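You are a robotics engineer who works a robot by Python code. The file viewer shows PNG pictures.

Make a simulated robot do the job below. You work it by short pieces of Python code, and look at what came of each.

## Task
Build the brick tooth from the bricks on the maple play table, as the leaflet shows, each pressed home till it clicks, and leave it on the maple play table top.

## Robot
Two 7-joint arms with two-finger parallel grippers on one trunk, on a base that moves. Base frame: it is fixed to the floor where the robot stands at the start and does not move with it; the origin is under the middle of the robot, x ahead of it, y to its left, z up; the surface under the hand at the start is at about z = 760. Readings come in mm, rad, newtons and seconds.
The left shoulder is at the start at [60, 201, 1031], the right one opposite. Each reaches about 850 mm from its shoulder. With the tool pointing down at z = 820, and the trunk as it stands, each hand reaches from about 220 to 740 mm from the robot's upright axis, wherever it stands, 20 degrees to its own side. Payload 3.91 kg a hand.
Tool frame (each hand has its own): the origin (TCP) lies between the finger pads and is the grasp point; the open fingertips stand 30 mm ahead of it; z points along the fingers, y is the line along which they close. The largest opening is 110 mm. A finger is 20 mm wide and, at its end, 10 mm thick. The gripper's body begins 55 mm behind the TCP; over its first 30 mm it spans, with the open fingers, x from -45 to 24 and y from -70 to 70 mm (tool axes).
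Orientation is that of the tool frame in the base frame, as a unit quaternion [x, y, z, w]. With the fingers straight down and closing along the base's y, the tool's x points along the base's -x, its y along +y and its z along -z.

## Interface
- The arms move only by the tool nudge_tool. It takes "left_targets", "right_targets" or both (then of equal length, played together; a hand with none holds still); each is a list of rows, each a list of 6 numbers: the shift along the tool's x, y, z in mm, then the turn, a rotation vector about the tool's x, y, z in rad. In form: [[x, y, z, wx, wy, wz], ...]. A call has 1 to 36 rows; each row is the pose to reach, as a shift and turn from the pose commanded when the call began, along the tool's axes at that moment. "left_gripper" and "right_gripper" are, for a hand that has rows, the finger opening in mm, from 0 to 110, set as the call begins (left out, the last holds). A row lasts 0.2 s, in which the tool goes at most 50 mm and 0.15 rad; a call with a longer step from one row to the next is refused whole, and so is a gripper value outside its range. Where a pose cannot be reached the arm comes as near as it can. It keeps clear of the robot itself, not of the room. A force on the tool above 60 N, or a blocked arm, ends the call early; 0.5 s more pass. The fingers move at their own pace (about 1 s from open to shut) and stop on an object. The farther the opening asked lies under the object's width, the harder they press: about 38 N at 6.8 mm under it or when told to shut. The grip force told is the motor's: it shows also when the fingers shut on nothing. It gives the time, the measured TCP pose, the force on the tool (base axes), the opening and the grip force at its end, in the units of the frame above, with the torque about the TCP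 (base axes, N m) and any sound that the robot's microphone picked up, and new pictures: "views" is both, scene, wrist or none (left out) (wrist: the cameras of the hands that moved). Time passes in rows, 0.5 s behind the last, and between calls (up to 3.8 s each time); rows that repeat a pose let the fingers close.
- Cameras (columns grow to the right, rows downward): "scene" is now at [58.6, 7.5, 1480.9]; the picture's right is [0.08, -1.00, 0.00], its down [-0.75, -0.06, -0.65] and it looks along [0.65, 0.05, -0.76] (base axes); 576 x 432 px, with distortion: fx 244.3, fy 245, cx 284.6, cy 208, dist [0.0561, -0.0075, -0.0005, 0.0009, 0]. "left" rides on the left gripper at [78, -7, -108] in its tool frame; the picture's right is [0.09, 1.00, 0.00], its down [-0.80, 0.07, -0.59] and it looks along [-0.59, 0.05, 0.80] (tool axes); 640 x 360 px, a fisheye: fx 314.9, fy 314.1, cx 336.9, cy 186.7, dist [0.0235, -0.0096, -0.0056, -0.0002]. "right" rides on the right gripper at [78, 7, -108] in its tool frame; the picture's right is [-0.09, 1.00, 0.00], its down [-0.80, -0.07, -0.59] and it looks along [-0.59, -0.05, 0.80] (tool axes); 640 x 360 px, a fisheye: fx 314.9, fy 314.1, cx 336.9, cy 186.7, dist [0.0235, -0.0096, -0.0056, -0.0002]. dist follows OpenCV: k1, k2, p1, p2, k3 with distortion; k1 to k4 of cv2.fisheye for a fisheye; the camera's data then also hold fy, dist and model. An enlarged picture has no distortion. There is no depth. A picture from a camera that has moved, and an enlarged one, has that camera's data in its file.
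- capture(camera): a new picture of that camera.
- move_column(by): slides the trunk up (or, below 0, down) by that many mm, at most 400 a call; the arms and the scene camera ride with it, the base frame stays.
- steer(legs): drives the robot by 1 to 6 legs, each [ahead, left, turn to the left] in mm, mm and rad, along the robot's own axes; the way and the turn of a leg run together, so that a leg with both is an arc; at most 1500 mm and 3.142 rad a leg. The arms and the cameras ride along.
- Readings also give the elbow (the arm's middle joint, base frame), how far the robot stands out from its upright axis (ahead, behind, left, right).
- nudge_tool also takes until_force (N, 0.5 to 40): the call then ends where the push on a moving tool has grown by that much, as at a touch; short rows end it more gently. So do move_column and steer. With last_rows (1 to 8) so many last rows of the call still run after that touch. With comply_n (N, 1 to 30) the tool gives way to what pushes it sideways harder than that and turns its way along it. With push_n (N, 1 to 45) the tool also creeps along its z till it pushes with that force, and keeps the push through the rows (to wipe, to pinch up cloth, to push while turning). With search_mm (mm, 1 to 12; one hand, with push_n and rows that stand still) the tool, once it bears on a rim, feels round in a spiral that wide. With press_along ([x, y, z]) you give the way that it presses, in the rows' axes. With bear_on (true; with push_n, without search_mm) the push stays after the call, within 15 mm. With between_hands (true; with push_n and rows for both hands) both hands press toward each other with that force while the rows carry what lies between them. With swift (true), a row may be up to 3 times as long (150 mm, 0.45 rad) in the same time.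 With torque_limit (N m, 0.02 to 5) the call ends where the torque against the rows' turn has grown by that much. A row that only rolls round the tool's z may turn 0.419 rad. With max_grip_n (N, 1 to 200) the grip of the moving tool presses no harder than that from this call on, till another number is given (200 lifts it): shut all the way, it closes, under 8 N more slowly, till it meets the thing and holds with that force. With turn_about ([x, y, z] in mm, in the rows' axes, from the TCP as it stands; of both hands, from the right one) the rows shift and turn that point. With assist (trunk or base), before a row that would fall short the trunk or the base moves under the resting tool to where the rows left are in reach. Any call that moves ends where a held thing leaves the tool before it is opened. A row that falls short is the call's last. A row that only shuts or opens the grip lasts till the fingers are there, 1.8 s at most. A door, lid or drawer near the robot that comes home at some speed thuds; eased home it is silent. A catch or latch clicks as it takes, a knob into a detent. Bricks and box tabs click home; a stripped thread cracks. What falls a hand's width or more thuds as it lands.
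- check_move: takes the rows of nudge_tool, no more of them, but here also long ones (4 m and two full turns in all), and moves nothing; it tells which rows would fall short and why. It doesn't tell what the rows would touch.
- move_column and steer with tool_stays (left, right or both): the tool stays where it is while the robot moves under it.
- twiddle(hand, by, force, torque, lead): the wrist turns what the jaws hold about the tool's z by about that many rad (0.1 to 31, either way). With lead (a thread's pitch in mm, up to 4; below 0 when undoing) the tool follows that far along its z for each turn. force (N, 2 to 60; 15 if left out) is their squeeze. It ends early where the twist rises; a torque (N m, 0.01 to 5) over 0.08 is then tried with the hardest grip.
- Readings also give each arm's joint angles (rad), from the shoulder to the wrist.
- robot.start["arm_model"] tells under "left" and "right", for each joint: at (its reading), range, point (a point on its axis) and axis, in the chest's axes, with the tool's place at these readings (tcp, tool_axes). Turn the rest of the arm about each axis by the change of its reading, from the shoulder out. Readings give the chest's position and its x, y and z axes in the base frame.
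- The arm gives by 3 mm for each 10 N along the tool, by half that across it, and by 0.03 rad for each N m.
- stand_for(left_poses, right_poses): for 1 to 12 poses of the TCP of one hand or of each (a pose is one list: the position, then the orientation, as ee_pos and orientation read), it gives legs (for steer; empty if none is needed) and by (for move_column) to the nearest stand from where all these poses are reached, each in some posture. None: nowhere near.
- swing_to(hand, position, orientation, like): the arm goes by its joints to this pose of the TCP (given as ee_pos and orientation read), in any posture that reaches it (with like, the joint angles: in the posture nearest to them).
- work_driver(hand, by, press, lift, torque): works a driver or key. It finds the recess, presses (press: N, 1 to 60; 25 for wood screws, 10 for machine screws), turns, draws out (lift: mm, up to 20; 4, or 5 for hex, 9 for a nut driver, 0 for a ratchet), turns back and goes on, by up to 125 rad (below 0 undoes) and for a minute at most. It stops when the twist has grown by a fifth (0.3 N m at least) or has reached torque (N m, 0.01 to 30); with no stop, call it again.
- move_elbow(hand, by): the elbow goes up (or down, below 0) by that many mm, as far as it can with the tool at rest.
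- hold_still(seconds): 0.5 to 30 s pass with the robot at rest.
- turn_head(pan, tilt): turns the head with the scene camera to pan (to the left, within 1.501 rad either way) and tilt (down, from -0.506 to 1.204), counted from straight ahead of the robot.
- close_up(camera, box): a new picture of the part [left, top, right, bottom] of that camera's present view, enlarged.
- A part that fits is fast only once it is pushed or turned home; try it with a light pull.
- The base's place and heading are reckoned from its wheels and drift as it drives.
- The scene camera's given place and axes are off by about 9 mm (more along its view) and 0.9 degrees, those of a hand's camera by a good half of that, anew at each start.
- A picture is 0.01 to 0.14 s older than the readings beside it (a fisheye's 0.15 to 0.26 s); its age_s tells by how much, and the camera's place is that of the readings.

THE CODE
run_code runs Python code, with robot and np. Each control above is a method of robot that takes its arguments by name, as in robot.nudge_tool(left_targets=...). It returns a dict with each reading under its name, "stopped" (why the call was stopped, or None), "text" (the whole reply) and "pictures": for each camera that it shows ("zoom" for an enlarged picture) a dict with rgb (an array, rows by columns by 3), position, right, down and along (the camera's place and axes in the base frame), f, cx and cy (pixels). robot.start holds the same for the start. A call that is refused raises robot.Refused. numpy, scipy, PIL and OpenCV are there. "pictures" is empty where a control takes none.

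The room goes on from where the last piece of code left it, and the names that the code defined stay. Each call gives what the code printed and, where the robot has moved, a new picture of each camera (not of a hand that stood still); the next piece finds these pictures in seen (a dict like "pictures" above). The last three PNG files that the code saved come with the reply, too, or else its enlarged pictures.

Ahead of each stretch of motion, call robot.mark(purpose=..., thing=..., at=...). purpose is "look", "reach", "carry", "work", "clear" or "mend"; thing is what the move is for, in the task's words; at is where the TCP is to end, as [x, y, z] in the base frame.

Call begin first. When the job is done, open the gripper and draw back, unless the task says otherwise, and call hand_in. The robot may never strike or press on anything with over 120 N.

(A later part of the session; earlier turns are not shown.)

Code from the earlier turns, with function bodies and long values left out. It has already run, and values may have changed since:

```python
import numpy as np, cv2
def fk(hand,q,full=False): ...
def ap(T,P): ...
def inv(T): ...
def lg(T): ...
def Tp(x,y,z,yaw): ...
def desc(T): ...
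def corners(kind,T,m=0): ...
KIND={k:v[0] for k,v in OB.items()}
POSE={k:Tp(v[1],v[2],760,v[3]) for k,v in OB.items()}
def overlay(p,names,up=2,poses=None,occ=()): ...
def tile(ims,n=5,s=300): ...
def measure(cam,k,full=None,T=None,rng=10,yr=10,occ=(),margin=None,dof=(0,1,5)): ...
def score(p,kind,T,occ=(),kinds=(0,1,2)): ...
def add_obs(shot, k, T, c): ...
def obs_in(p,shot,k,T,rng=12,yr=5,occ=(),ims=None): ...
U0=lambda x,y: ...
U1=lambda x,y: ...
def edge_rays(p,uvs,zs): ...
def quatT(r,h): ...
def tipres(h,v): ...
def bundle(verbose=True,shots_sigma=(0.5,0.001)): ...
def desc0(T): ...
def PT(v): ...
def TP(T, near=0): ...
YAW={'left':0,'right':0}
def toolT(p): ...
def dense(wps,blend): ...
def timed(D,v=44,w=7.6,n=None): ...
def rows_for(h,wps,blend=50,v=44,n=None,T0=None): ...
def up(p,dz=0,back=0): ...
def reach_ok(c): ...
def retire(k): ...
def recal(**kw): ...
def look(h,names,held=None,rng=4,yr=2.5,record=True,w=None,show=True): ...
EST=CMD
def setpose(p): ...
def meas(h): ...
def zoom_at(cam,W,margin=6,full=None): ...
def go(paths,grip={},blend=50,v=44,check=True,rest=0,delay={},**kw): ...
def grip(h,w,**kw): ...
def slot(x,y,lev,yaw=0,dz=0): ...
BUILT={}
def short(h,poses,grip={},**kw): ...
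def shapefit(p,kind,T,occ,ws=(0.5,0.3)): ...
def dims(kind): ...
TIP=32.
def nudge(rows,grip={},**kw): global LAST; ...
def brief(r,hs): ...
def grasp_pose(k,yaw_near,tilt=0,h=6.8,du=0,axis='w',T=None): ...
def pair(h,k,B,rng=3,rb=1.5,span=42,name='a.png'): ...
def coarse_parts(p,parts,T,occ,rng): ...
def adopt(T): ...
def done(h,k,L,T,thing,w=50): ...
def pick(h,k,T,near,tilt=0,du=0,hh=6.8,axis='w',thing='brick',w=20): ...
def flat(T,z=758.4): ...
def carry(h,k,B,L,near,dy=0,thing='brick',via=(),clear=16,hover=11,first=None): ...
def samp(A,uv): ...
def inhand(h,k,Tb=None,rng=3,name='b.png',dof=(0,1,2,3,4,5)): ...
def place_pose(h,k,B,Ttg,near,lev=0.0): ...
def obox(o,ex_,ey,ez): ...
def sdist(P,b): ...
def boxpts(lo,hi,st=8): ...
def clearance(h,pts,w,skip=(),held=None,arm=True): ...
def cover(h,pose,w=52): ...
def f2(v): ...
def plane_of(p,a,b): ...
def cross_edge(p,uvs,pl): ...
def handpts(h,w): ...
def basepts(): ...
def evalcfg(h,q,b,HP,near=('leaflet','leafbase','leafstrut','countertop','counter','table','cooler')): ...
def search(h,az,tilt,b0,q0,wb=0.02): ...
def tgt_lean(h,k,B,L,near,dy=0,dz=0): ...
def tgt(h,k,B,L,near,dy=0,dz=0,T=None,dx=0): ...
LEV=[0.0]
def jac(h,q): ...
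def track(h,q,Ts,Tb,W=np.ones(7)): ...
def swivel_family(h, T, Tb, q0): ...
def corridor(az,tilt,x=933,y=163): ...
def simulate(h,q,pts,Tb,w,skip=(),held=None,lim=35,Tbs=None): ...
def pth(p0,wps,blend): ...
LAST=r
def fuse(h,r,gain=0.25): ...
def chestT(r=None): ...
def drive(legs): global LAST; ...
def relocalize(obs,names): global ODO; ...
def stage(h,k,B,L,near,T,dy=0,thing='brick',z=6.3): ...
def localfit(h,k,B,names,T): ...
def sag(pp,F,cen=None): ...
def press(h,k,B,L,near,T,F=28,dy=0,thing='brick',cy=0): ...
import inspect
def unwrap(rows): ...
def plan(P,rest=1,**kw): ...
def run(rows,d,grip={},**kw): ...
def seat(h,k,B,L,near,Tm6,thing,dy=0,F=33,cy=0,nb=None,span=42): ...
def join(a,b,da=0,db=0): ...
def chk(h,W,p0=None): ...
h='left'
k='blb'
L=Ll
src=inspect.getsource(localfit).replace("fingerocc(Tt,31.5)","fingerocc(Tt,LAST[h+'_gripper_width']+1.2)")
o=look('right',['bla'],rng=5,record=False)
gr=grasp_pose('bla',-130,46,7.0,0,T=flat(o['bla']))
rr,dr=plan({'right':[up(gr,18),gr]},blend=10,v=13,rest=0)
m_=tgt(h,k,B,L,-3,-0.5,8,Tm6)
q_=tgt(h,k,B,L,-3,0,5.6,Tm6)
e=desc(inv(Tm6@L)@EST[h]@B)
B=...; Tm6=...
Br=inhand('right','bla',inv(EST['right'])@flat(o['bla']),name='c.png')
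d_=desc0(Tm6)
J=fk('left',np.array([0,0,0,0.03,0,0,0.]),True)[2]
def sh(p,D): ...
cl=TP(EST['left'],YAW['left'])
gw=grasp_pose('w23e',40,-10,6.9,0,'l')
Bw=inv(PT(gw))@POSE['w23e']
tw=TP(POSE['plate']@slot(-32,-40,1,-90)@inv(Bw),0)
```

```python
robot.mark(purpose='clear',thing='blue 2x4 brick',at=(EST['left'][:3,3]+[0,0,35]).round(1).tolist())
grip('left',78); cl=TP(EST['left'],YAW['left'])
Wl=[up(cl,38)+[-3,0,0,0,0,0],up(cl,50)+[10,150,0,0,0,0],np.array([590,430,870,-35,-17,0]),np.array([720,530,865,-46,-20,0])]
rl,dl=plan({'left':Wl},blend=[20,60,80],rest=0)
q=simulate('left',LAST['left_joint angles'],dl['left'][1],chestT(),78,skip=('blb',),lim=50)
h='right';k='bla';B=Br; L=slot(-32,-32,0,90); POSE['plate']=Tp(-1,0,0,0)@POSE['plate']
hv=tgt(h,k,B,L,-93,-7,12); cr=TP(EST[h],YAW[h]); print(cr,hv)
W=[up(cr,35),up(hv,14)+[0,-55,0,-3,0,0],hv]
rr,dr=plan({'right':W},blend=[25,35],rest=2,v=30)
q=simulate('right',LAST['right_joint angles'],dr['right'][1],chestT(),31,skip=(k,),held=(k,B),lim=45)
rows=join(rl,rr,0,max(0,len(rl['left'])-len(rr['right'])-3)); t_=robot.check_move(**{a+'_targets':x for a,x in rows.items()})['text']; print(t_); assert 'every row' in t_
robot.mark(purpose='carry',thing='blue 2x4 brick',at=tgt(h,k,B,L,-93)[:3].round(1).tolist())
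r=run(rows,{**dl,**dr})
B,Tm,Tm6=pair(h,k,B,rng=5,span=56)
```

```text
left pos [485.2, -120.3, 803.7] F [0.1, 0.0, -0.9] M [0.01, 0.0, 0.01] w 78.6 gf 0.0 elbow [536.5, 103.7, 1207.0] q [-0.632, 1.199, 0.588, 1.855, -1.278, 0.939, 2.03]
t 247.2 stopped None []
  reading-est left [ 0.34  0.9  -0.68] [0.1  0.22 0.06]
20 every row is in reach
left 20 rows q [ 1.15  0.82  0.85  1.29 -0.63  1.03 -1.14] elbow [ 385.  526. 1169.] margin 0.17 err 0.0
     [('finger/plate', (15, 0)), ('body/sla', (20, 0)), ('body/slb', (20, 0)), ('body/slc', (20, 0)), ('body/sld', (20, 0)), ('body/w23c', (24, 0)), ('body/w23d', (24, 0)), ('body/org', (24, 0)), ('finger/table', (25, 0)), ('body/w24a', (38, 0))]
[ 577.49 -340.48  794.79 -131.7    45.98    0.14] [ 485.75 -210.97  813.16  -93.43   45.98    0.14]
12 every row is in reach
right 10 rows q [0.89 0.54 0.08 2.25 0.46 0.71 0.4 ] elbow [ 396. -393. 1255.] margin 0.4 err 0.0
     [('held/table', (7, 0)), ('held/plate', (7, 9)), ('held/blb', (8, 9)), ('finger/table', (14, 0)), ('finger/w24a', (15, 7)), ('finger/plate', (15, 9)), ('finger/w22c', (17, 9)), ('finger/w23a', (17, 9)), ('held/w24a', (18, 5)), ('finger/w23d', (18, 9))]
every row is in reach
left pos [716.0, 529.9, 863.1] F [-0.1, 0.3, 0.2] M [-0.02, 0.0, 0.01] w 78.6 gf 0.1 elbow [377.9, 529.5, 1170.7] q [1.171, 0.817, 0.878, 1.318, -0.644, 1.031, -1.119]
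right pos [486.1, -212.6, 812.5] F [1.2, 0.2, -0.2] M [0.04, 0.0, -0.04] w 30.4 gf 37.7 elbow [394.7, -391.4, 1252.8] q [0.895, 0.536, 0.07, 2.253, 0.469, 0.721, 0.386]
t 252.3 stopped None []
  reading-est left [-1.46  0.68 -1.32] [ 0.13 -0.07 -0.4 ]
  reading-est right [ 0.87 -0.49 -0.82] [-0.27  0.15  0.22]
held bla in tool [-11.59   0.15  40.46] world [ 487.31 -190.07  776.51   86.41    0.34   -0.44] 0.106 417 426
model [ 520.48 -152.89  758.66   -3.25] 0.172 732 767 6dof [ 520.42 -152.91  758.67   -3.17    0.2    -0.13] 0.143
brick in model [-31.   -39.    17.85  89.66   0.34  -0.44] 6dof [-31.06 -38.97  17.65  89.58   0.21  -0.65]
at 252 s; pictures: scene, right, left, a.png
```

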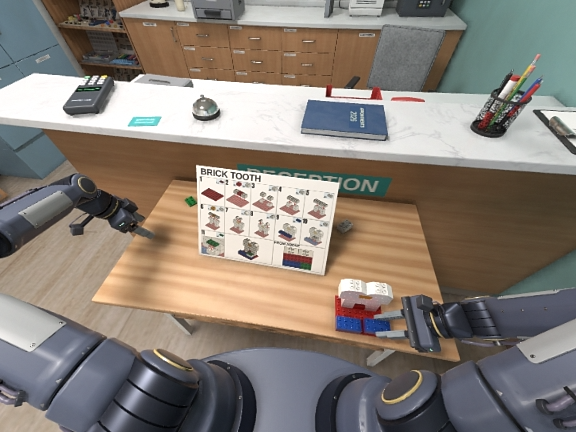

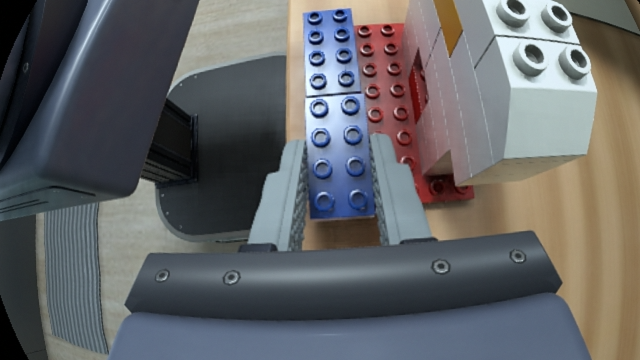

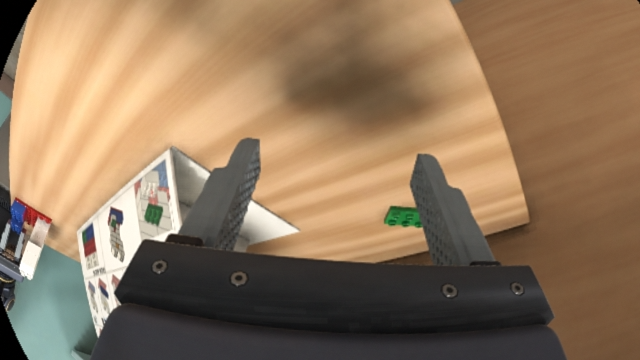

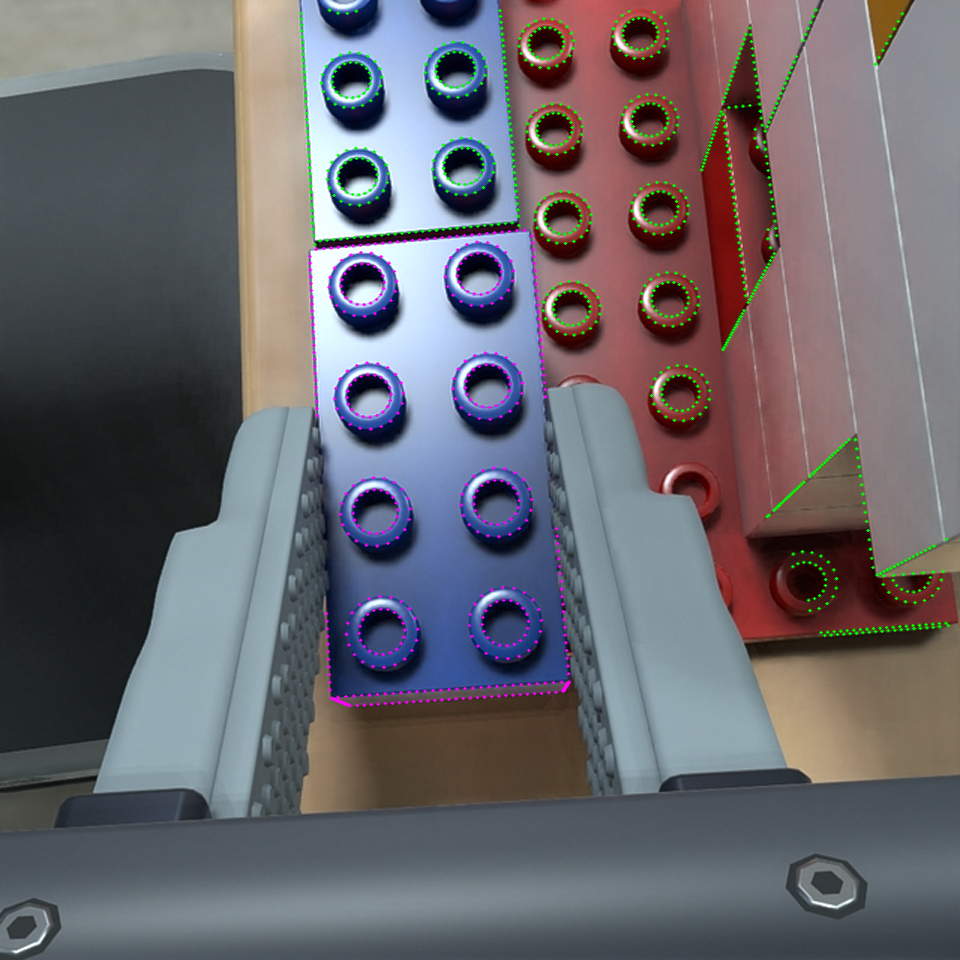

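```python
adopt(Tm6); T_=localfit(h,k,B,['blb'],Tm6)
LEV[0]=0.3; stage(h,k,B,L,-93,Tm6,dy=-0.8,thing='blue 2x4 brick'); LEV[0]=0
B,Tm,Tm6=pair(h,k,B,rng=1.5,span=56); T_=localfit(h,k,B,['blb'],Tm6)
e=desc(inv(Tm6@L)@EST[h]@B); print(e)
```

```text
local ['blb'] [-31.19 -38.97  17.6   89.47   0.21  -0.65] 0.127 436 436
right pos [484.6, -206.1, 806.5] F [0.0, -0.5, -0.9] M [0.0, 0.0, -0.04] w 30.4 gf 37.9 elbow [400.7, -393.4, 1246.8] q [0.892, 0.562, 0.075, 2.26, 0.475, 0.691, 0.375]
t 253.3 stopped None []
  reading-est right [-0.03 -0.28 -0.59] [-0.22 -0.06 -0.04]
held bla in tool [-11.58   0.05  40.51] world [ 486.63 -183.89  770.27   86.86    0.19   -0.06] 0.111 421 426
model [ 520.97 -151.66  758.81   -3.4 ] 0.176 707 738 6dof [ 520.9  -151.61  758.73   -3.31    0.27   -0.02] 0.15
brick in model [-32.36 -34.21  11.47  90.26   0.19  -0.06] 6dof [-32.4  -34.21  11.38  90.17   0.17  -0.33]
local ['blb'] [-32.55 -34.3   11.48  90.02   0.17  -0.33] 0.124 415 415
[-2.21  0.4   6.08  0.17  0.17 -0.33]
at 253 s; pictures: scene, right, a.png
```

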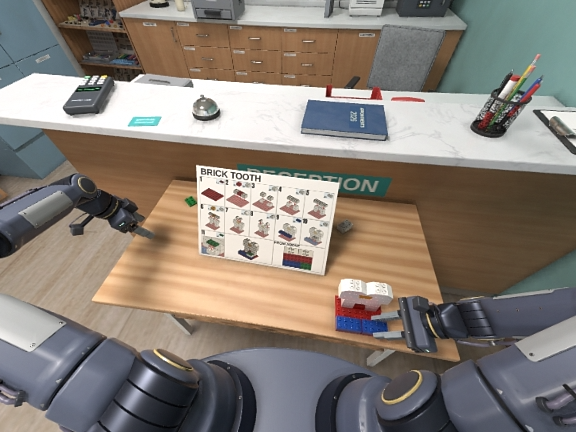

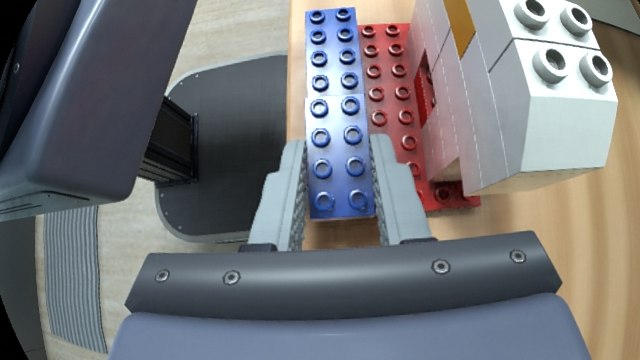

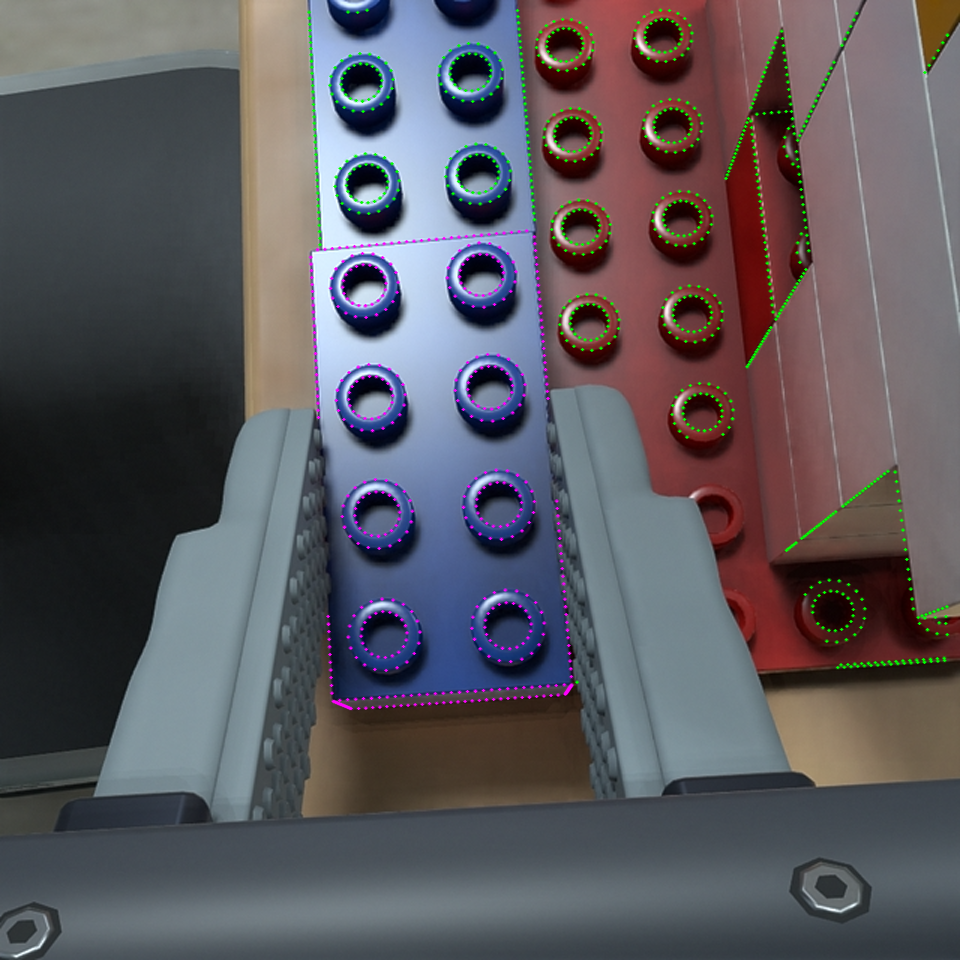

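```python
q_=tgt(h,k,B,L,-93,-0.1,5.6,Tm6,dx=0.07)
r=short(h,[q_,q_,q_])
B,Tm,Tm6=pair(h,k,B,rng=1.5,span=56); T_=localfit(h,k,B,['blb'],Tm6)
e=desc(inv(Tm6@L)@EST[h]@B); print(e)
if abs(e[0])<0.8 and abs(e[1])<0.7 and e[2]>4.5:
    r,ok=press(h,k,B,L,-93,Tm6,F=37,dy=0,thing='blue 2x4 brick'); print(ok)
    B,Tm,Tm6=pair(h,k,B,rng=1.5,span=56)
```

```text
right pos [487.1, -206.1, 805.9] F [0.1, -0.8, -0.1] M [0.01, 0.02, 0.02] w 30.4 gf 37.8 elbow [401.8, -396.5, 1250.2] q [0.888, 0.567, 0.079, 2.26, 0.48, 0.684, 0.377]
t 254.0 stopped None []
  reading-est right [ 0.88 -1.15 -0.33] [-0.02  0.03 -0.11]
held bla in tool [-11.6    0.04  40.49] world [ 487.44 -182.12  769.71   86.7     0.26   -0.06] 0.114 421 427
model [ 521.07 -151.65  759.43   -3.51] 0.181 693 724 6dof [ 521.02 -151.57  759.31   -3.43    0.24    0.05] 0.152
brick in model [-31.71 -32.47  10.28  90.21   0.26  -0.06] 6dof [-31.74 -32.5   10.29  90.12   0.31  -0.3 ]
local ['blb'] [-31.91 -32.5   10.33  89.98   0.31  -0.3 ] 0.124 413 413
[-0.5  -0.26  4.99  0.12  0.31 -0.3 ]
right pos [486.6, -203.6, 801.5] F [0.3, -0.2, 1.8] M [-0.05, -0.01, -0.01] w 30.4 gf 37.8 elbow [406.6, -398.1, 1247.0] q [0.888, 0.581, 0.077, 2.26, 0.483, 0.67, 0.368]
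t 256.4 stopped None ['heard: click']
  reading-est right [ 0.33 -0.09  0.26] [-0.   -0.07 -0.08]
True
held bla in tool [-11.58  -0.05  40.39] world [ 487.19 -181.62  764.47   86.6     0.45    0.17] 0.11 420 427
model [ 521.11 -151.35  758.66   -3.5 ] 0.171 678 705 6dof [ 521.1  -151.31  758.59   -3.46    0.1    -0.01] 0.143
brick in model [-32.01 -32.28   5.81  90.11   0.45   0.17] 6dof [-32.03 -32.31   5.82  90.06   0.44   0.07]
at 256 s; pictures: scene, right, a.png
```

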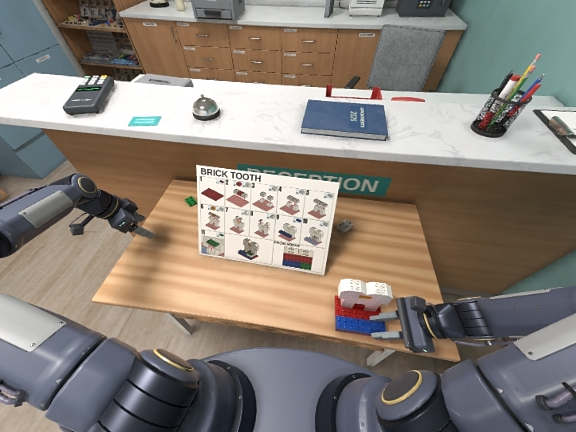

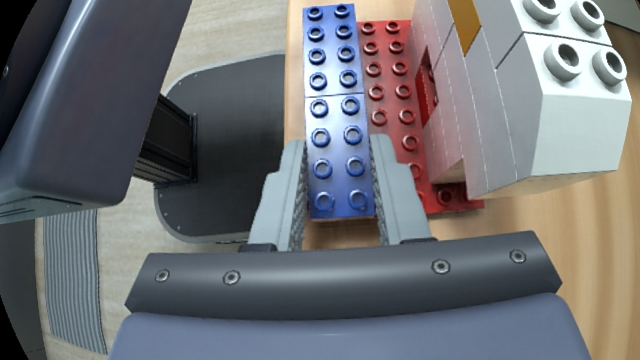

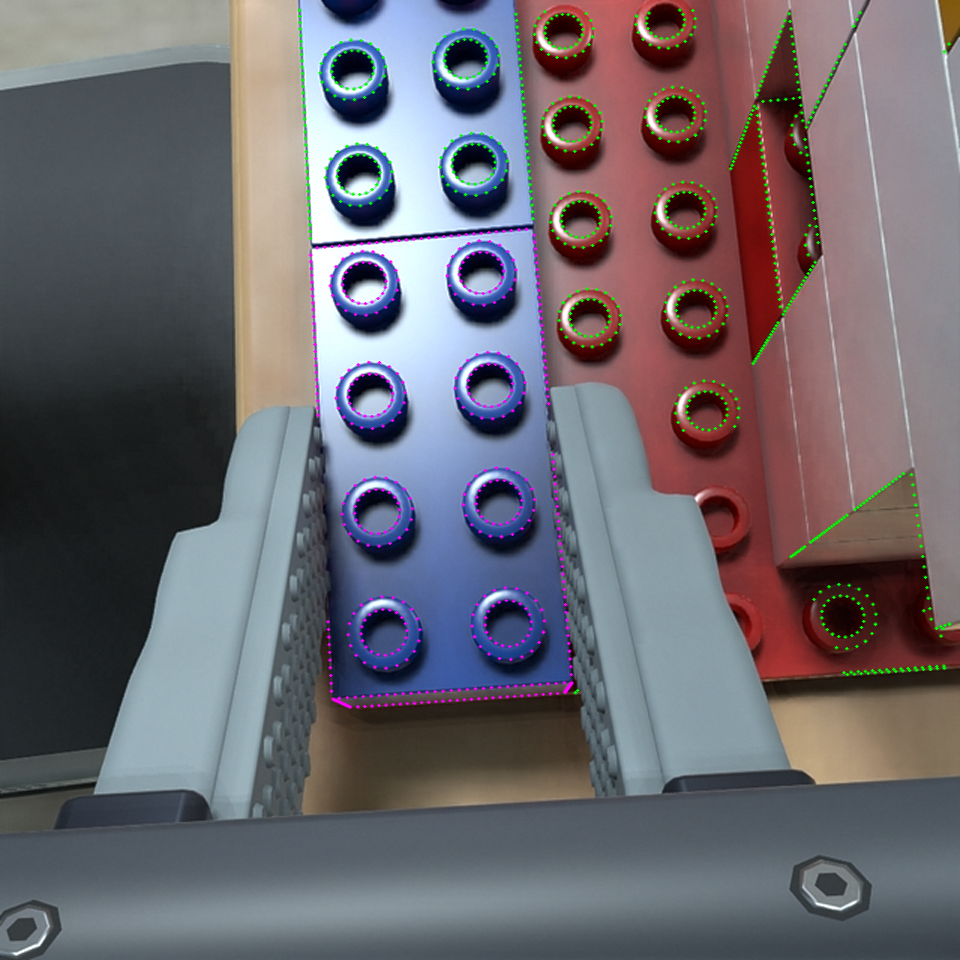

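```python
cr=done(h,k,L,Tm6,'blue 2x4 brick',w=42)
gw=grasp_pose('w23e',40,-10,6.9,0,'l'); Bw=inv(PT(gw))@POSE['w23e']; tw=TP(POSE['plate']@slot(-32,-40,1,-90)@inv(Bw),0); print(gw,tw)
W=[up(cr,35)+[0,-60,0,0,0,0],np.array([600,-330,870,-50,20,0]),np.array([770,-230,850,30,-10,0]),up(gw,0,32)]
pts=pth(cr,W,[30,80,50])
q=simulate('right',LAST['right_joint angles'],pts,chestT(),64,skip=('bla',),lim=60)
print(np.array(track('right',LAST['right_joint angles'],[PT(p) for p in pts],chestT()))[::3])
q=simulate('right',q,pth(up(gw,0,32),[gw],[]),chestT(),64,skip=('w23e',),lim=70)
for D in ((0,0),(0,60),(0,100),(0,140),(-30,100),(-60,0)):
    D=np.array(D)
    W2=[up(gw,0,35),np.array([720,-260,850,25,-10,0]),np.array([560,-330,850,0,-10,0]),sh(up(tw,20)+[0,-90,0,0,0,0],D),sh(up(tw,14),D),sh(tw,D)]
    print(D,chk('right',W+[gw]+W2)[:260])
```

```text
right pos [486.3, -203.4, 801.3] F [-0.5, 0.8, 0.7] M [0.02, 0.01, 0.0] w 42.2 gf 0.2 elbow [404.6, -398.6, 1242.1] q [0.888, 0.583, 0.077, 2.262, 0.485, 0.667, 0.368]
t 257.1 stopped None []
  reading-est right [-0.01  0.16 -0.  ] [-0.01 -0.05  0.01]
[ 823.9  -145.07  798.75   40.62  -10.      0.  ] [ 481.19 -188.97  823.85   -3.46  -10.     -0.  ]
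right 24 rows q [ 0.21  0.94  0.33  1.36 -0.69  0.85 -0.3 ] elbow [ 553. -286. 1197.] margin 0.41 err 0.0
     [('finger/w24a', (0, 0)), ('finger/w23a', (2, 0)), ('finger/w22c', (3, 0)), ('finger/w22a', (6, 0)), ('finger/plate', (8, 0)), ('wrist/countertop', (10, 23)), ('finger/w23d', (14, 0)), ('forearm/countertop', (16, 23)), ('finger/w23e', (17, 23)), ('finger/table', (19, 0))]
[[ 0.89  0.56  0.06  2.24  0.46  0.71  0.39]
 [ 0.75  0.46 -0.01  2.01  0.2   0.98  0.54]
 [ 0.58  0.48 -0.    1.83 -0.05  1.06  0.59]
 [ 0.44  0.53  0.03  1.74 -0.26  1.06  0.52]
 [ 0.35  0.57  0.07  1.7  -0.43  0.99  0.39]
 [ 0.3   0.63  0.13  1.67 -0.56  0.9   0.21]
 [ 0.31  0.69  0.22  1.62 -0.63  0.8  -0.05]
 [ 0.25  0.87  0.32  1.43 -0.68  0.82 -0.27]]
right 4 rows q [ 0.21  1.01  0.31  1.33 -0.71  0.8  -0.29] elbow [ 566. -282. 1178.] margin 1.05 err 0.0
     [('finger/table', (7, 3)), ('wrist/countertop', (13, 0)), ('forearm/countertop', (16, 0)), ('finger/leafbase', (25, 3)), ('body/leaflet', (36, 0)), ('wrist/leaflet', (41, 2)), ('forearm/leaflet', (47, 3))]
[0 0] every row is in reach
[ 0 60] every row is in reach
[  0 100] every row is in reach
[  0 140] every row is in reach
[-30 100] every row is in reach
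[-60   0] every row is in reach
at 257 s; pictures: scene, right
```

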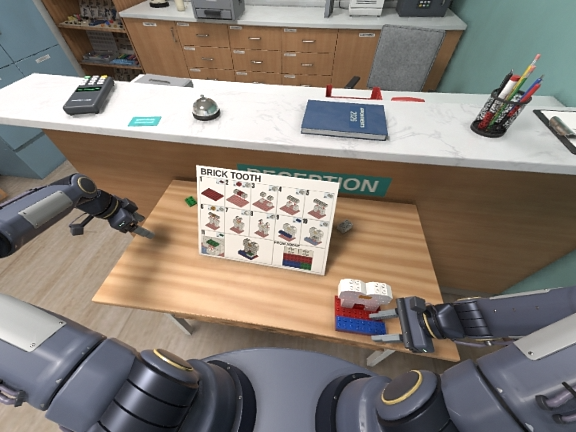

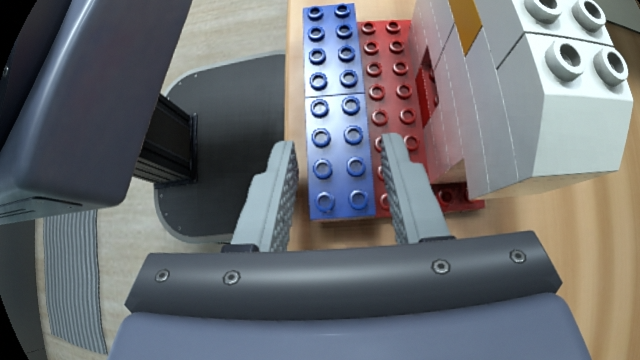

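```python
for tl in (-15,-19):
    gw=grasp_pose('w23e',40,tl,6.9,0,'l'); Bw=inv(PT(gw))@POSE['w23e']; tw=TP(POSE['plate']@slot(-32,-40,1,-90)@inv(Bw),0); print('==',gw,tw)
    W=[up(cr,35)+[0,-60,0,0,0,0],np.array([600,-330,870,-50,20,0]),np.array([760,-220,840,30,tl,0]),up(gw,0,30)]
    pts=pth(cr,W,[30,80,50])
    q=simulate('right',LAST['right_joint angles'],pts,chestT(),42,skip=('bla',),lim=60)
    q=simulate('right',q,pth(up(gw,0,30),[gw],[]),chestT(),64,skip=('w23e',),lim=70)
    for D in ((0,0),(0,60),(0,100),(-30,0)):
        D=np.array(D)
        W2=[up(gw,0,30),np.array([720,-260,840,25,tl,0]),np.array([560,-330,850,0,tl,0]),sh(up(tw,20)+[0,-90,0,0,0,0],D),sh(up(tw,14),D),sh(tw,D),sh(up(tw,-10),D)]
        print(D,chk('right',W+[gw]+W2)[:260])
        if not D.any(): simulate('right',q,pth(gw,W2[:-1],[15,60,60,30,8]),chestT(),47,skip=('w23e',),held=('w23e',Bw),lim=40)
```

```text
== [ 821.83 -146.84  799.     40.62  -15.      0.  ] [ 478.47 -188.8   824.1    -3.46  -15.     -0.  ]
right 24 rows q [ 0.27  0.91  0.36  1.44 -0.7   0.73 -0.31] elbow [ 544. -302. 1199.] margin 0.42 err 0.0
     [('finger/plate', (8, 0)), ('finger/w24a', (9, 0)), ('finger/w22c', (10, 0)), ('finger/w23a', (10, 0)), ('finger/w23e', (12, 23)), ('finger/w23d', (16, 0)), ('finger/w22a', (17, 0)), ('finger/table', (19, 0)), ('body/w23d', (22, 0)), ('body/slc', (22, 0))]
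right 4 rows q [ 0.26  0.98  0.34  1.4  -0.72  0.69 -0.3 ] elbow [ 558. -297. 1181.] margin 1.08 err 0.0
     [('finger/table', (7, 3)), ('finger/leafbase', (25, 3)), ('wrist/countertop', (27, 0)), ('forearm/countertop', (33, 0)), ('body/leaflet', (35, 0)), ('wrist/leaflet', (54, 3)), ('forearm/leaflet', (59, 3))]
[0 0] right hand would fall short: row 10, 11, 12 (row 10: joint 4 at its end (1 is at the shoulder); short by 51.0 mm and 0.0 rad; the last pose is in reach with the trunk moved by -150.0 mm; with assist the robot looks for a place from which the rows are in reach)
right 15 rows q [ 0.04  0.39 -0.13  2.71 -2.39  0.38  2.25] elbow [ 416. -276. 1321.] margin -0.06 err 0.0
     [('held/bla', (-5, 14)), ('finger/bla', (2, 14)), ('finger/blb', (7, 14)), ('held/table', (11, 0)), ('held/plate', (15, 14)), ('held/blb', (16, 14)), ('finger/table', (18, 0)), ('finger/plate', (22, 14)), ('body/slb', (28, 14)), ('body/slc', (28, 14))]
[ 0 60] every row is in reach
[  0 100] every row is in reach
[-30   0] every row is in reach
== [ 820.21 -148.23  799.01   40.62  -19.      0.  ] [ 476.34 -188.67  824.11   -3.46  -19.     -0.  ]
right 24 rows q [ 0.32  0.89  0.39  1.5  -0.7   0.64 -0.32] elbow [ 535. -315. 1201.] margin 0.42 err 0.0
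     [('finger/plate', (8, 0)), ('finger/w24a', (9, 0)), ('finger/w22c', (10, 0)), ('finger/w23a', (10, 0)), ('finger/w23e', (12, 23)), ('finger/w22a', (17, 0)), ('finger/w23d', (17, 0)), ('finger/table', (19, 0)), ('body/w23d', (22, 0)), ('body/slc', (22, 0))]
right 4 rows q [ 0.31  0.96  0.36  1.46 -0.73  0.6  -0.31] elbow [ 551. -309. 1182.] margin 1.1 err 0.0
     [('finger/table', (7, 3)), ('finger/leafbase', (26, 3)), ('body/leaflet', (34, 0)), ('wrist/countertop', (40, 0)), ('forearm/countertop', (46, 0)), ('wrist/leaflet', (65, 3))]
[0 0] right hand would fall short: row 10, 11, 12 (row 10: joint 4 at its end (1 is at the shoulder); short by 78.0 mm and 0.0 rad; the last pose is in reach with the trunk moved by -200.0 mm; with assist the robot looks for a place from which the rows are in reach)
right 15 rows q [-0.64  0.64 -0.91  2.76 -0.37 -0.47  0.3 ] elbow [ 448. -145. 1325.] margin -0.11 err 0.0
     [('held/bla', (-4, 14)), ('finger/bla', (2, 14)), ('finger/blb', (7, 14)), ('held/table', (11, 0)), ('held/plate', (15, 14)), ('held/blb', (16, 14)), ('finger/table', (18, 0)), ('finger/plate', (22, 14)), ('held/w24a', (30, 11)), ('held/w22c', (31, 12))]
[ 0 60] right hand would fall short: row 10, 11, 12 (row 10: joint 4 at its end (1 is at the shoulder); short by 18.0 mm and 0.0 rad; the last pose is in reach with the trunk moved by 50.0 mm; with assist the robot looks for a place from which the rows are in reach)
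[  0 100] every row is in reach
[-30   0] right hand would fall short: row 10, 11 (row 10: joint 4 at its end (1 is at the shoulder); short by 12.0 mm and 0.0 rad; the last pose is in reach with the trunk moved by -50.0 mm; with assist the robot looks for a place from which the rows are in reach)
at 257 s; pictures: scene
```

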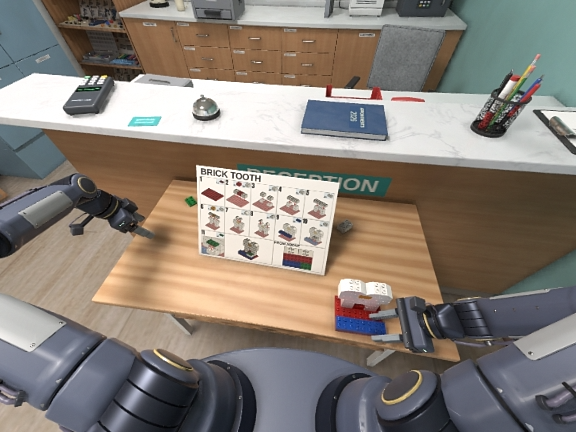

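```python
tl=-15; gw=grasp_pose('w23e',40,tl,6.9,0,'l')
p1=up(cr,38)+[4,-70,0,0,-3,0]
robot.mark(purpose='clear',thing='blue 2x4 brick',at=p1[:3].round(1).tolist())
rr,dr=plan({'right':[up(cr,20)+[-1,-20,0,0,0,0],p1]},blend=20,rest=0,v=36); r=run(rr,dr)
W=[np.array([610,-325,865,-45,18,0]),np.array([760,-220,842,30,tl,0]),up(gw,0,32)]
rr,dr=plan({'right':W},blend=[80,50],rest=1)
q=simulate('right',LAST['right_joint angles'],dr['right'][1],chestT(),66,lim=50)
robot.mark(purpose='reach',thing='white 2x3 brick',at=gw[:3].round(1).tolist())
r=run(rr,dr,{'right':66})
o=look('right',['w23e'],rng=6,record=False)
```

```text
5 every row is in reach
right pos [489.4, -272.9, 839.2] F [-0.6, 0.1, 1.0] M [0.0, -0.01, 0.0] w 42.2 gf 0.1 elbow [376.3, -374.9, 1278.2] q [0.89, 0.426, -0.016, 2.128, 0.358, 0.916, 0.456]
t 258.5 stopped None []
  reading-est right [-0.01  0.66  0.39] [ 0.07 -0.07  0.08]
24 every row is in reach
right 23 rows q [ 0.27  0.91  0.36  1.44 -0.69  0.73 -0.31] elbow [ 543. -302. 1201.] margin 0.55 err 0.0
     [('finger/w23e', (17, 22)), ('wrist/countertop', (26, 22)), ('finger/w24a', (30, 0)), ('body/leaflet', (32, 22)), ('forearm/countertop', (33, 22)), ('finger/w23d', (36, 0)), ('finger/table', (38, 22)), ('finger/w23a', (46, 0)), ('finger/slc', (48, 0)), ('finger/bla', (48, 0))]
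right pos [814.9, -151.8, 829.2] F [-0.1, -0.6, -0.7] M [0.01, -0.01, 0.02] w 66.2 gf 0.0 elbow [540.2, -305.5, 1201.8] q [0.274, 0.897, 0.368, 1.45, -0.707, 0.731, -0.29]
t 263.9 stopped None []
  reading-est right [ 0.36  1.74 -0.8 ] [0.08 0.1  0.22]
right31 w23e [ 829.52 -141.72  758.53  -49.21] was [ 828.12 -141.45  758.6   -49.38] 0.09 344 346 True
at 264 s; pictures: scene, right, a.png
```

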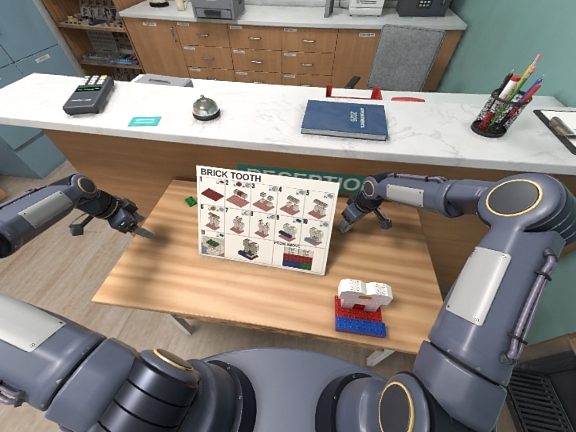

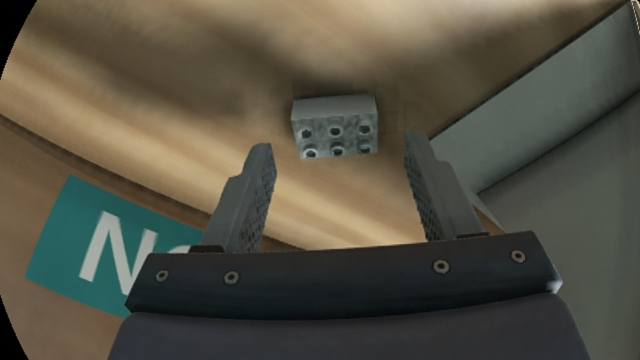

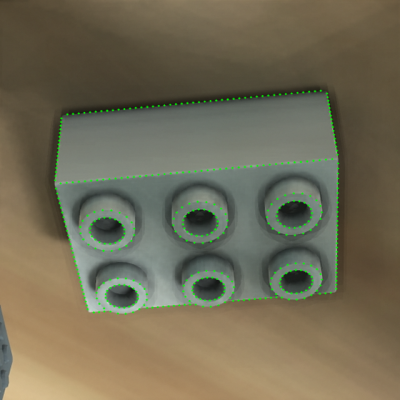

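```python
k='w23e'; POSE[k]=flat(o[k],758.6)
B=pick(h,k,flat(o[k]),40,tilt=-15,hh=6.9,axis='l',thing='white 2x3 brick',w=35)
L=slot(-32,-40,1,90); cr=TP(EST[h],YAW[h]); hv=tgt(h,k,B,L,-3,0,11); print(cr,hv)
D=np.array([-20,110.])
pz=hv+[30-D[0],-95-D[1],14,0,0,0]; print(pz)
W=[up(cr,0,28),np.array([730,-265,840,25,-15,0]),pz]
rr,dr=plan({'right':W},blend=[15,80],rest=0)
q=simulate('right',LAST['right_joint angles'],dr['right'][1],chestT(),47,skip=(k,),held=(k,B),lim=80)
Tb1=Tp(*D,0,0)@chestT(); p1=pz.copy(); p1[:2]+=D
q=simulate('right',q,pth(p1,[up(hv,10)+[2,-15,0,0,0,0],hv,up(hv,-11)],[30,5]),Tb1,47,skip=(k,),held=(k,B),lim=50)
cl=TP(EST['left'],YAW['left']); cl1=cl.copy(); cl1[:2]+=D
for tl in (-18,-22):
    gg=grasp_pose('grn',-46,tl,1.0,0,'l')
    q=simulate('left',LAST['left_joint angles'],pth(cl1,[up(gg,0,30)+[-45,45,5,0,0,0],up(gg,0,30),gg],[40,10]),Tb1,66,skip=('grn',),lim=80)
```

```text
right pos [823.0, -148.3, 798.6] F [-0.3, -0.3, -0.1] M [0.0, 0.04, 0.0] w 66.2 gf 0.1 elbow [558.0, -298.9, 1181.9] q [0.267, 0.974, 0.342, 1.41, -0.726, 0.691, -0.295]
t 265.6 stopped None []
  reading-est right [-0.16  0.05  0.6 ] [ 0.05  0.21 -0.03]
right pos [823.2, -147.2, 800.3] F [0.4, -0.2, 0.3] M [0.0, -0.03, -0.01] w 46.1 gf 37.7 elbow [558.0, -298.9, 1181.9] q [0.267, 0.972, 0.342, 1.41, -0.726, 0.695, -0.295]
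t 266.4 stopped None []
  reading-est right [-0.07  0.3   1.47] [ 0.03  0.2  -0.02]
held w23e in tool [ 1.85 -0.03 42.49] world [ 830.14 -141.11  757.77  -49.54    0.14   -0.04] 0.082 317 318
tip clearance 8.04
[ 823.19 -147.04  799.32   40.81  -14.9     0.02] [ 477.62 -188.76  836.24   -3.12  -14.9     0.02]
[ 527.62 -393.76  850.24   -3.12  -14.9     0.02]
12 every row is in reach
right 12 rows q [ 1.12  0.22  0.31  2.2  -0.39  0.3  -0.47] elbow [ 321. -341. 1315.] margin 0.45 err 0.0
     [('held/table', (10, 0)), ('finger/table', (18, 0)), ('wrist/countertop', (29, 0)), ('forearm/countertop', (33, 0)), ('held/leafbase', (34, 0)), ('finger/leafbase', (38, 0)), ('body/leaflet', (39, 1)), ('wrist/leaflet', (55, 0)), ('body/slc', (58, 6)), ('forearm/leaflet', (61, 0))]
right 5 rows q [-0.    0.32 -0.75  2.51 -1.23 -0.11  0.59] elbow [ 374. -164. 1330.] margin 0.15 err 0.0
     [('held/bla', (-5, 4)), ('finger/bla', (4, 4)), ('finger/blb', (8, 4)), ('held/w24a', (15, 1)), ('held/plate', (15, 4)), ('held/blb', (16, 4)), ('finger/w24a', (22, 1)), ('held/w23d', (22, 1)), ('finger/w23d', (23, 0)), ('finger/plate', (23, 4))]
left 10 rows q [ 0.46  1.32  0.7   0.6  -0.8   1.14 -0.89] elbow [ 560.  515. 1058.] margin 0.56 err 0.0
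     [('finger/table', (1, 9)), ('wrist/countertop', (12, 7)), ('forearm/countertop', (16, 7)), ('body/table', (79, 9))]
left 9 rows q [ 0.51  1.3   0.73  0.67 -0.78  1.07 -0.91] elbow [ 550.  530. 1059.] margin 0.63 err 0.0
     [('finger/table', (1, 8)), ('wrist/countertop', (27, 6)), ('forearm/countertop', (31, 6)), ('body/table', (76, 8))]
at 266 s; pictures: scene, right, c.png
```

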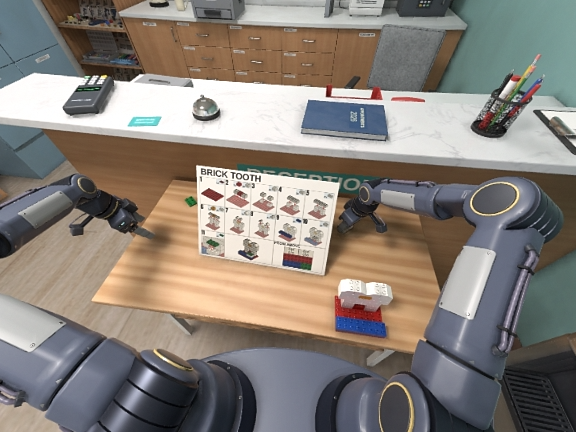

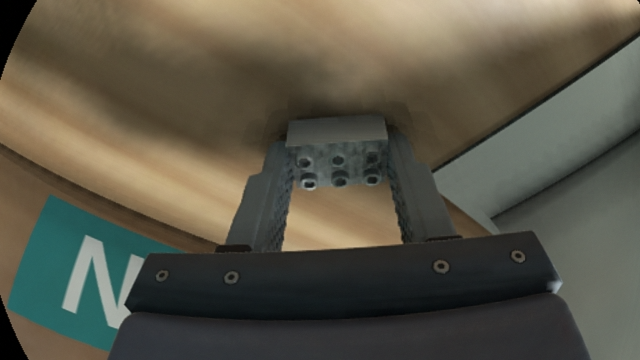

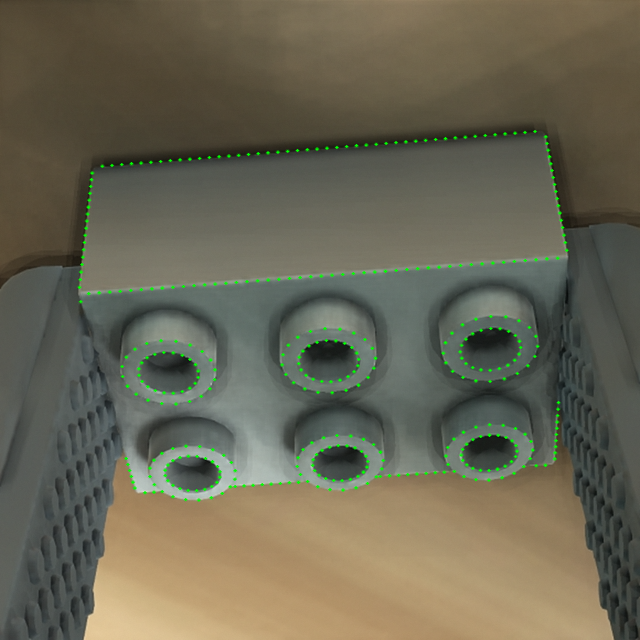

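```python
gg=grasp_pose('grn',-46,-23,1.0,0,'l'); Bg=inv(PT(gg))@POSE['grn']; tg=TP(POSE['plate']@slot(-32,-40,2,90)@inv(Bg),0); print(tg)
for D in ((-20,110),(-30,140),(-10,150),(-35,100)):
    D=np.array(D,float); Tb1=Tp(*D,0,0)@chestT(); print('=====',D)
    pz=hv+[20-D[0],-85-D[1],14,0,0,0]; W=[up(cr,0,28),np.array([730,-265,840,25,-15,0]),pz]
    q=track('right',LAST['right_joint angles'],[PT(p) for p in pth(cr,W,[15,80])],chestT())[-1]
    p1=pz.copy(); p1[:2]+=D
    q=simulate('right',q,pth(p1,[up(hv,10)+[2,-15,0,0,0,0],hv,up(hv,-11)],[30,5]),Tb1,47,skip=(k,),held=(k,B),lim=-9)
    print(chk('right',W+[sh(up(hv,10),D),sh(up(hv,-22),D)])[:150])
    cl1=cl.copy(); cl1[:2]+=D
    q=simulate('left',LAST['left_joint angles'],pth(cl1,[up(gg,0,30)+[-45,45,5,0,0,0],up(gg,0,30),gg],[40,10]),Tb1,66,skip=('grn',),lim=40)
    W2=[up(gg,0,25),np.array([760,540,840,-46,-23,0]),np.array([570,400,860,-25,-23,0]),up(tg,25)+[10,150,0,0,0,0],up(tg,20),tg]
    q=simulate('left',q,pth(gg,W2,[15,80,80,50,10]),Tb1,47,skip=('grn',),held=('grn',Bg),lim=30)
    print(chk('left',[sh(p,D) for p in [gg]+W2+[up(tg,-10)]])[:200])
```

```text
[ 474.26 -188.55  837.26   -3.46  -23.     -0.  ]
===== [-20. 110.]
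right 5 rows q [ 0.    0.32 -0.74  2.51 -1.22 -0.11  0.58] elbow [ 374. -164. 1330.] margin 0.15 err 0.0
     []
every row is in reach
left 9 rows q [ 0.53  1.3   0.74  0.68 -0.77  1.06 -0.92] elbow [ 548.  534. 1058.] margin 0.65 err 0.0
     [('finger/table', (1, 8)), ('wrist/countertop', (30, 6)), ('forearm/countertop', (35, 6))]
left 26 rows q [-1.18  1.39  0.27  1.14 -0.9   1.04  1.76] elbow [ 395.   81. 1191.] margin 0.16 err 0.0
     [('held/table', (11, 0)), ('finger/table', (12, 0)), ('held/bla', (15, 25)), ('finger/bla', (16, 25)), ('finger/blb', (17, 25)), ('held/blb', (22, 25))]
left hand would fall short: row 5, 6, 7, 8 (row 5: the arm would meet the other arm; short by 9.0 mm and 0.0 rad; no clear posture reaches the last pose from here; it does with the base -100.0 mm ahea
===== [-30. 140.]
right 5 rows q [ 0.62  0.25 -0.14  2.41 -0.86  0.06  0.11] elbow [ 327. -182. 1319.] margin 0.24 err 0.0
     []
every row is in reach
left 10 rows q [ 0.47  1.32  0.73  0.67 -0.78  1.05 -0.87] elbow [ 548.  548. 1058.] margin 0.63 err 0.0
     [('finger/table', (1, 9)), ('wrist/countertop', (30, 7)), ('forearm/countertop', (34, 7))]
left 26 rows q [-1.16  1.49  0.35  0.94 -0.95  1.14  1.69] elbow [ 392.   98. 1160.] margin 0.22 err 0.0
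     [('held/table', (11, 0)), ('finger/table', (12, 0)), ('held/bla', (15, 25)), ('finger/bla', (16, 25)), ('finger/blb', (17, 25)), ('held/blb', (22, 25))]
left hand would fall short: row 5, 6, 7, 8 (row 5: the arm would meet the other arm; short by 25.0 mm and 0.017 rad; the last pose is in reach with the trunk moved by 100.0 mm; with assist the robot l
===== [-10. 150.]
right 5 rows q [ 0.82  0.22 -0.02  2.44 -0.71  0.06 -0.13] elbow [ 328. -178. 1320.] margin 0.22 err 0.0
     []
every row is in reach
left 10 rows q [ 0.51  1.25  0.71  0.85 -0.79  0.96 -0.79] elbow [ 556.  574. 1075.] margin 0.81 err 0.0
     [('finger/table', (1, 9)), ('wrist/countertop', (29, 7)), ('forearm/countertop', (34, 7))]
left 26 rows q [-1.12  1.55  0.54  0.91 -1.14  1.24  1.76] elbow [ 423.  105. 1140.] margin 0.16 err 0.0
     [('held/table', (11, 0)), ('finger/table', (12, 0)), ('held/bla', (15, 25)), ('finger/bla', (16, 25)), ('finger/blb', (17, 25)), ('held/blb', (22, 25))]
left hand would fall short: row 5, 6, 7, 8 (row 5: the arm would meet the other arm; short by 56.0 mm and 0.035 rad; the last pose is in reach with the trunk moved by -150.0 mm; with assist the robot 
===== [-35. 100.]
right 5 rows q [-0.16  0.39 -0.85  2.49 -1.32 -0.14  0.77] elbow [ 378. -152. 1330.] margin 0.17 err 0.0
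     []
every row is in reach
left 10 rows q [ 0.48  1.36  0.75  0.5  -0.76  1.13 -0.99] elbow [ 545.  506. 1043.] margin 0.46 err 0.0
     [('finger/table', (1, 9)), ('wrist/countertop', (29, 7)), ('forearm/countertop', (34, 7))]
left 26 rows q [-1.04  1.41  0.45  1.17 -1.11  1.12  1.82] elbow [ 421.   87. 1179.] margin 0.21 err 0.0
     [('held/table', (11, 0)), ('finger/table', (12, 0)), ('held/bla', (15, 25)), ('finger/bla', (16, 25)), ('finger/blb', (17, 25)), ('held/blb', (22, 25))]
left hand would fall short: row 6, 7, 8 (row 6: the arm would meet the other arm; short by 137.0 mm and 0.0 rad; the last pose is in reach with the trunk moved by 100.0 mm; with assist the robot looks
at 266 s; pictures: scene
```

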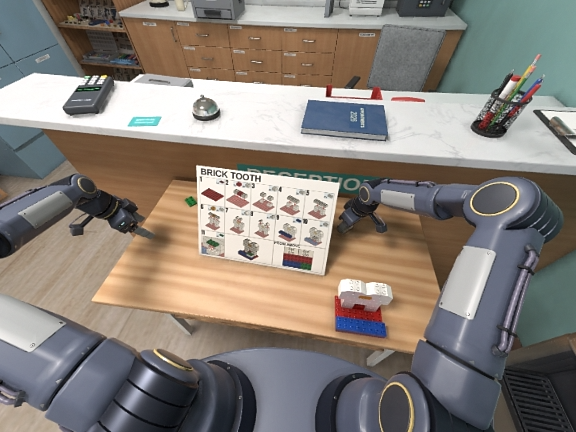

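```python
gg=grasp_pose('grn',-46,-23,1.0,0,'l')
Wl=[up(gg,0,30)+[-50,40,5,0,0,0],up(gg,0,30)]
rl,dl=plan({'left':Wl},blend=45,rest=1,v=30)
q=simulate('left',LAST['left_joint angles'],dl['left'][1],chestT(),66,lim=80)
print(chk('left',Wl+[up(gg,-3)]))
pz=np.array([645,-318,852,-3.1,-14.9,0.]); W=[up(cr,0,28),np.array([745,-240,842,25,-15,0]),pz]
rr,dr=plan({'right':W},blend=[15,70],rest=0)
q=simulate('right',LAST['right_joint angles'],dr['right'][1],chestT(),47,skip=(k,),held=(k,B),lim=60)
robot.mark(purpose='reach',thing='green 2x3 plate',at=gg[:3].round(1).tolist())
r=run(join(rl,rr),{**dl,**dr},{'left':66})
ol=look('left',['grn'],rng=9,yr=5,record=False)
```

```text
10 every row is in reach
left 9 rows q [ 0.64  1.27  0.8   0.48 -0.72  1.25 -1.17] elbow [ 545.  455. 1055.] margin 0.45 err 0.0
     [('finger/grn', (21, 8)), ('wrist/countertop', (27, 8)), ('finger/table', (29, 8)), ('forearm/countertop', (32, 8))]
every row is in reach
10 every row is in reach
right 10 rows q [ 0.47  0.4   0.07  2.04 -0.69  0.38  0.19] elbow [ 406. -327. 1300.] margin 0.61 err 0.0
     [('held/table', (9, 0)), ('finger/table', (17, 0)), ('wrist/countertop', (29, 0)), ('held/leafbase', (34, 0)), ('forearm/countertop', (34, 0)), ('finger/leafbase', (37, 0)), ('body/leaflet', (37, 1)), ('wrist/leaflet', (55, 0))]
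left pos [894.5, 481.5, 819.1] F [-0.8, -0.9, 0.6] M [0.01, 0.0, -0.01] w 66.4 gf 0.1 elbow [539.4, 455.3, 1061.1] q [0.648, 1.255, 0.761, 0.51, -0.684, 1.229, -1.171]
right pos [645.0, -321.0, 851.6] F [-0.5, 0.9, 0.3] M [-0.03, 0.01, -0.02] w 46.1 gf 38.5 elbow [403.7, -327.2, 1300.2] q [0.456, 0.396, 0.038, 2.049, -0.66, 0.372, 0.168]
t 269.0 stopped None []
  reading-est left [-0.95  0.89 -0.78] [-0.13  0.02  0.15]
  reading-est right [-0.18 -1.74 -0.3 ] [ 0.05 -0.11 -0.06]
left32 grn [916.69 461.08 759.36  44.02] was [914.34 463.13 758.6   43.75] 0.09 320 324 True
at 269 s; pictures: scene, right, left, a.png
```

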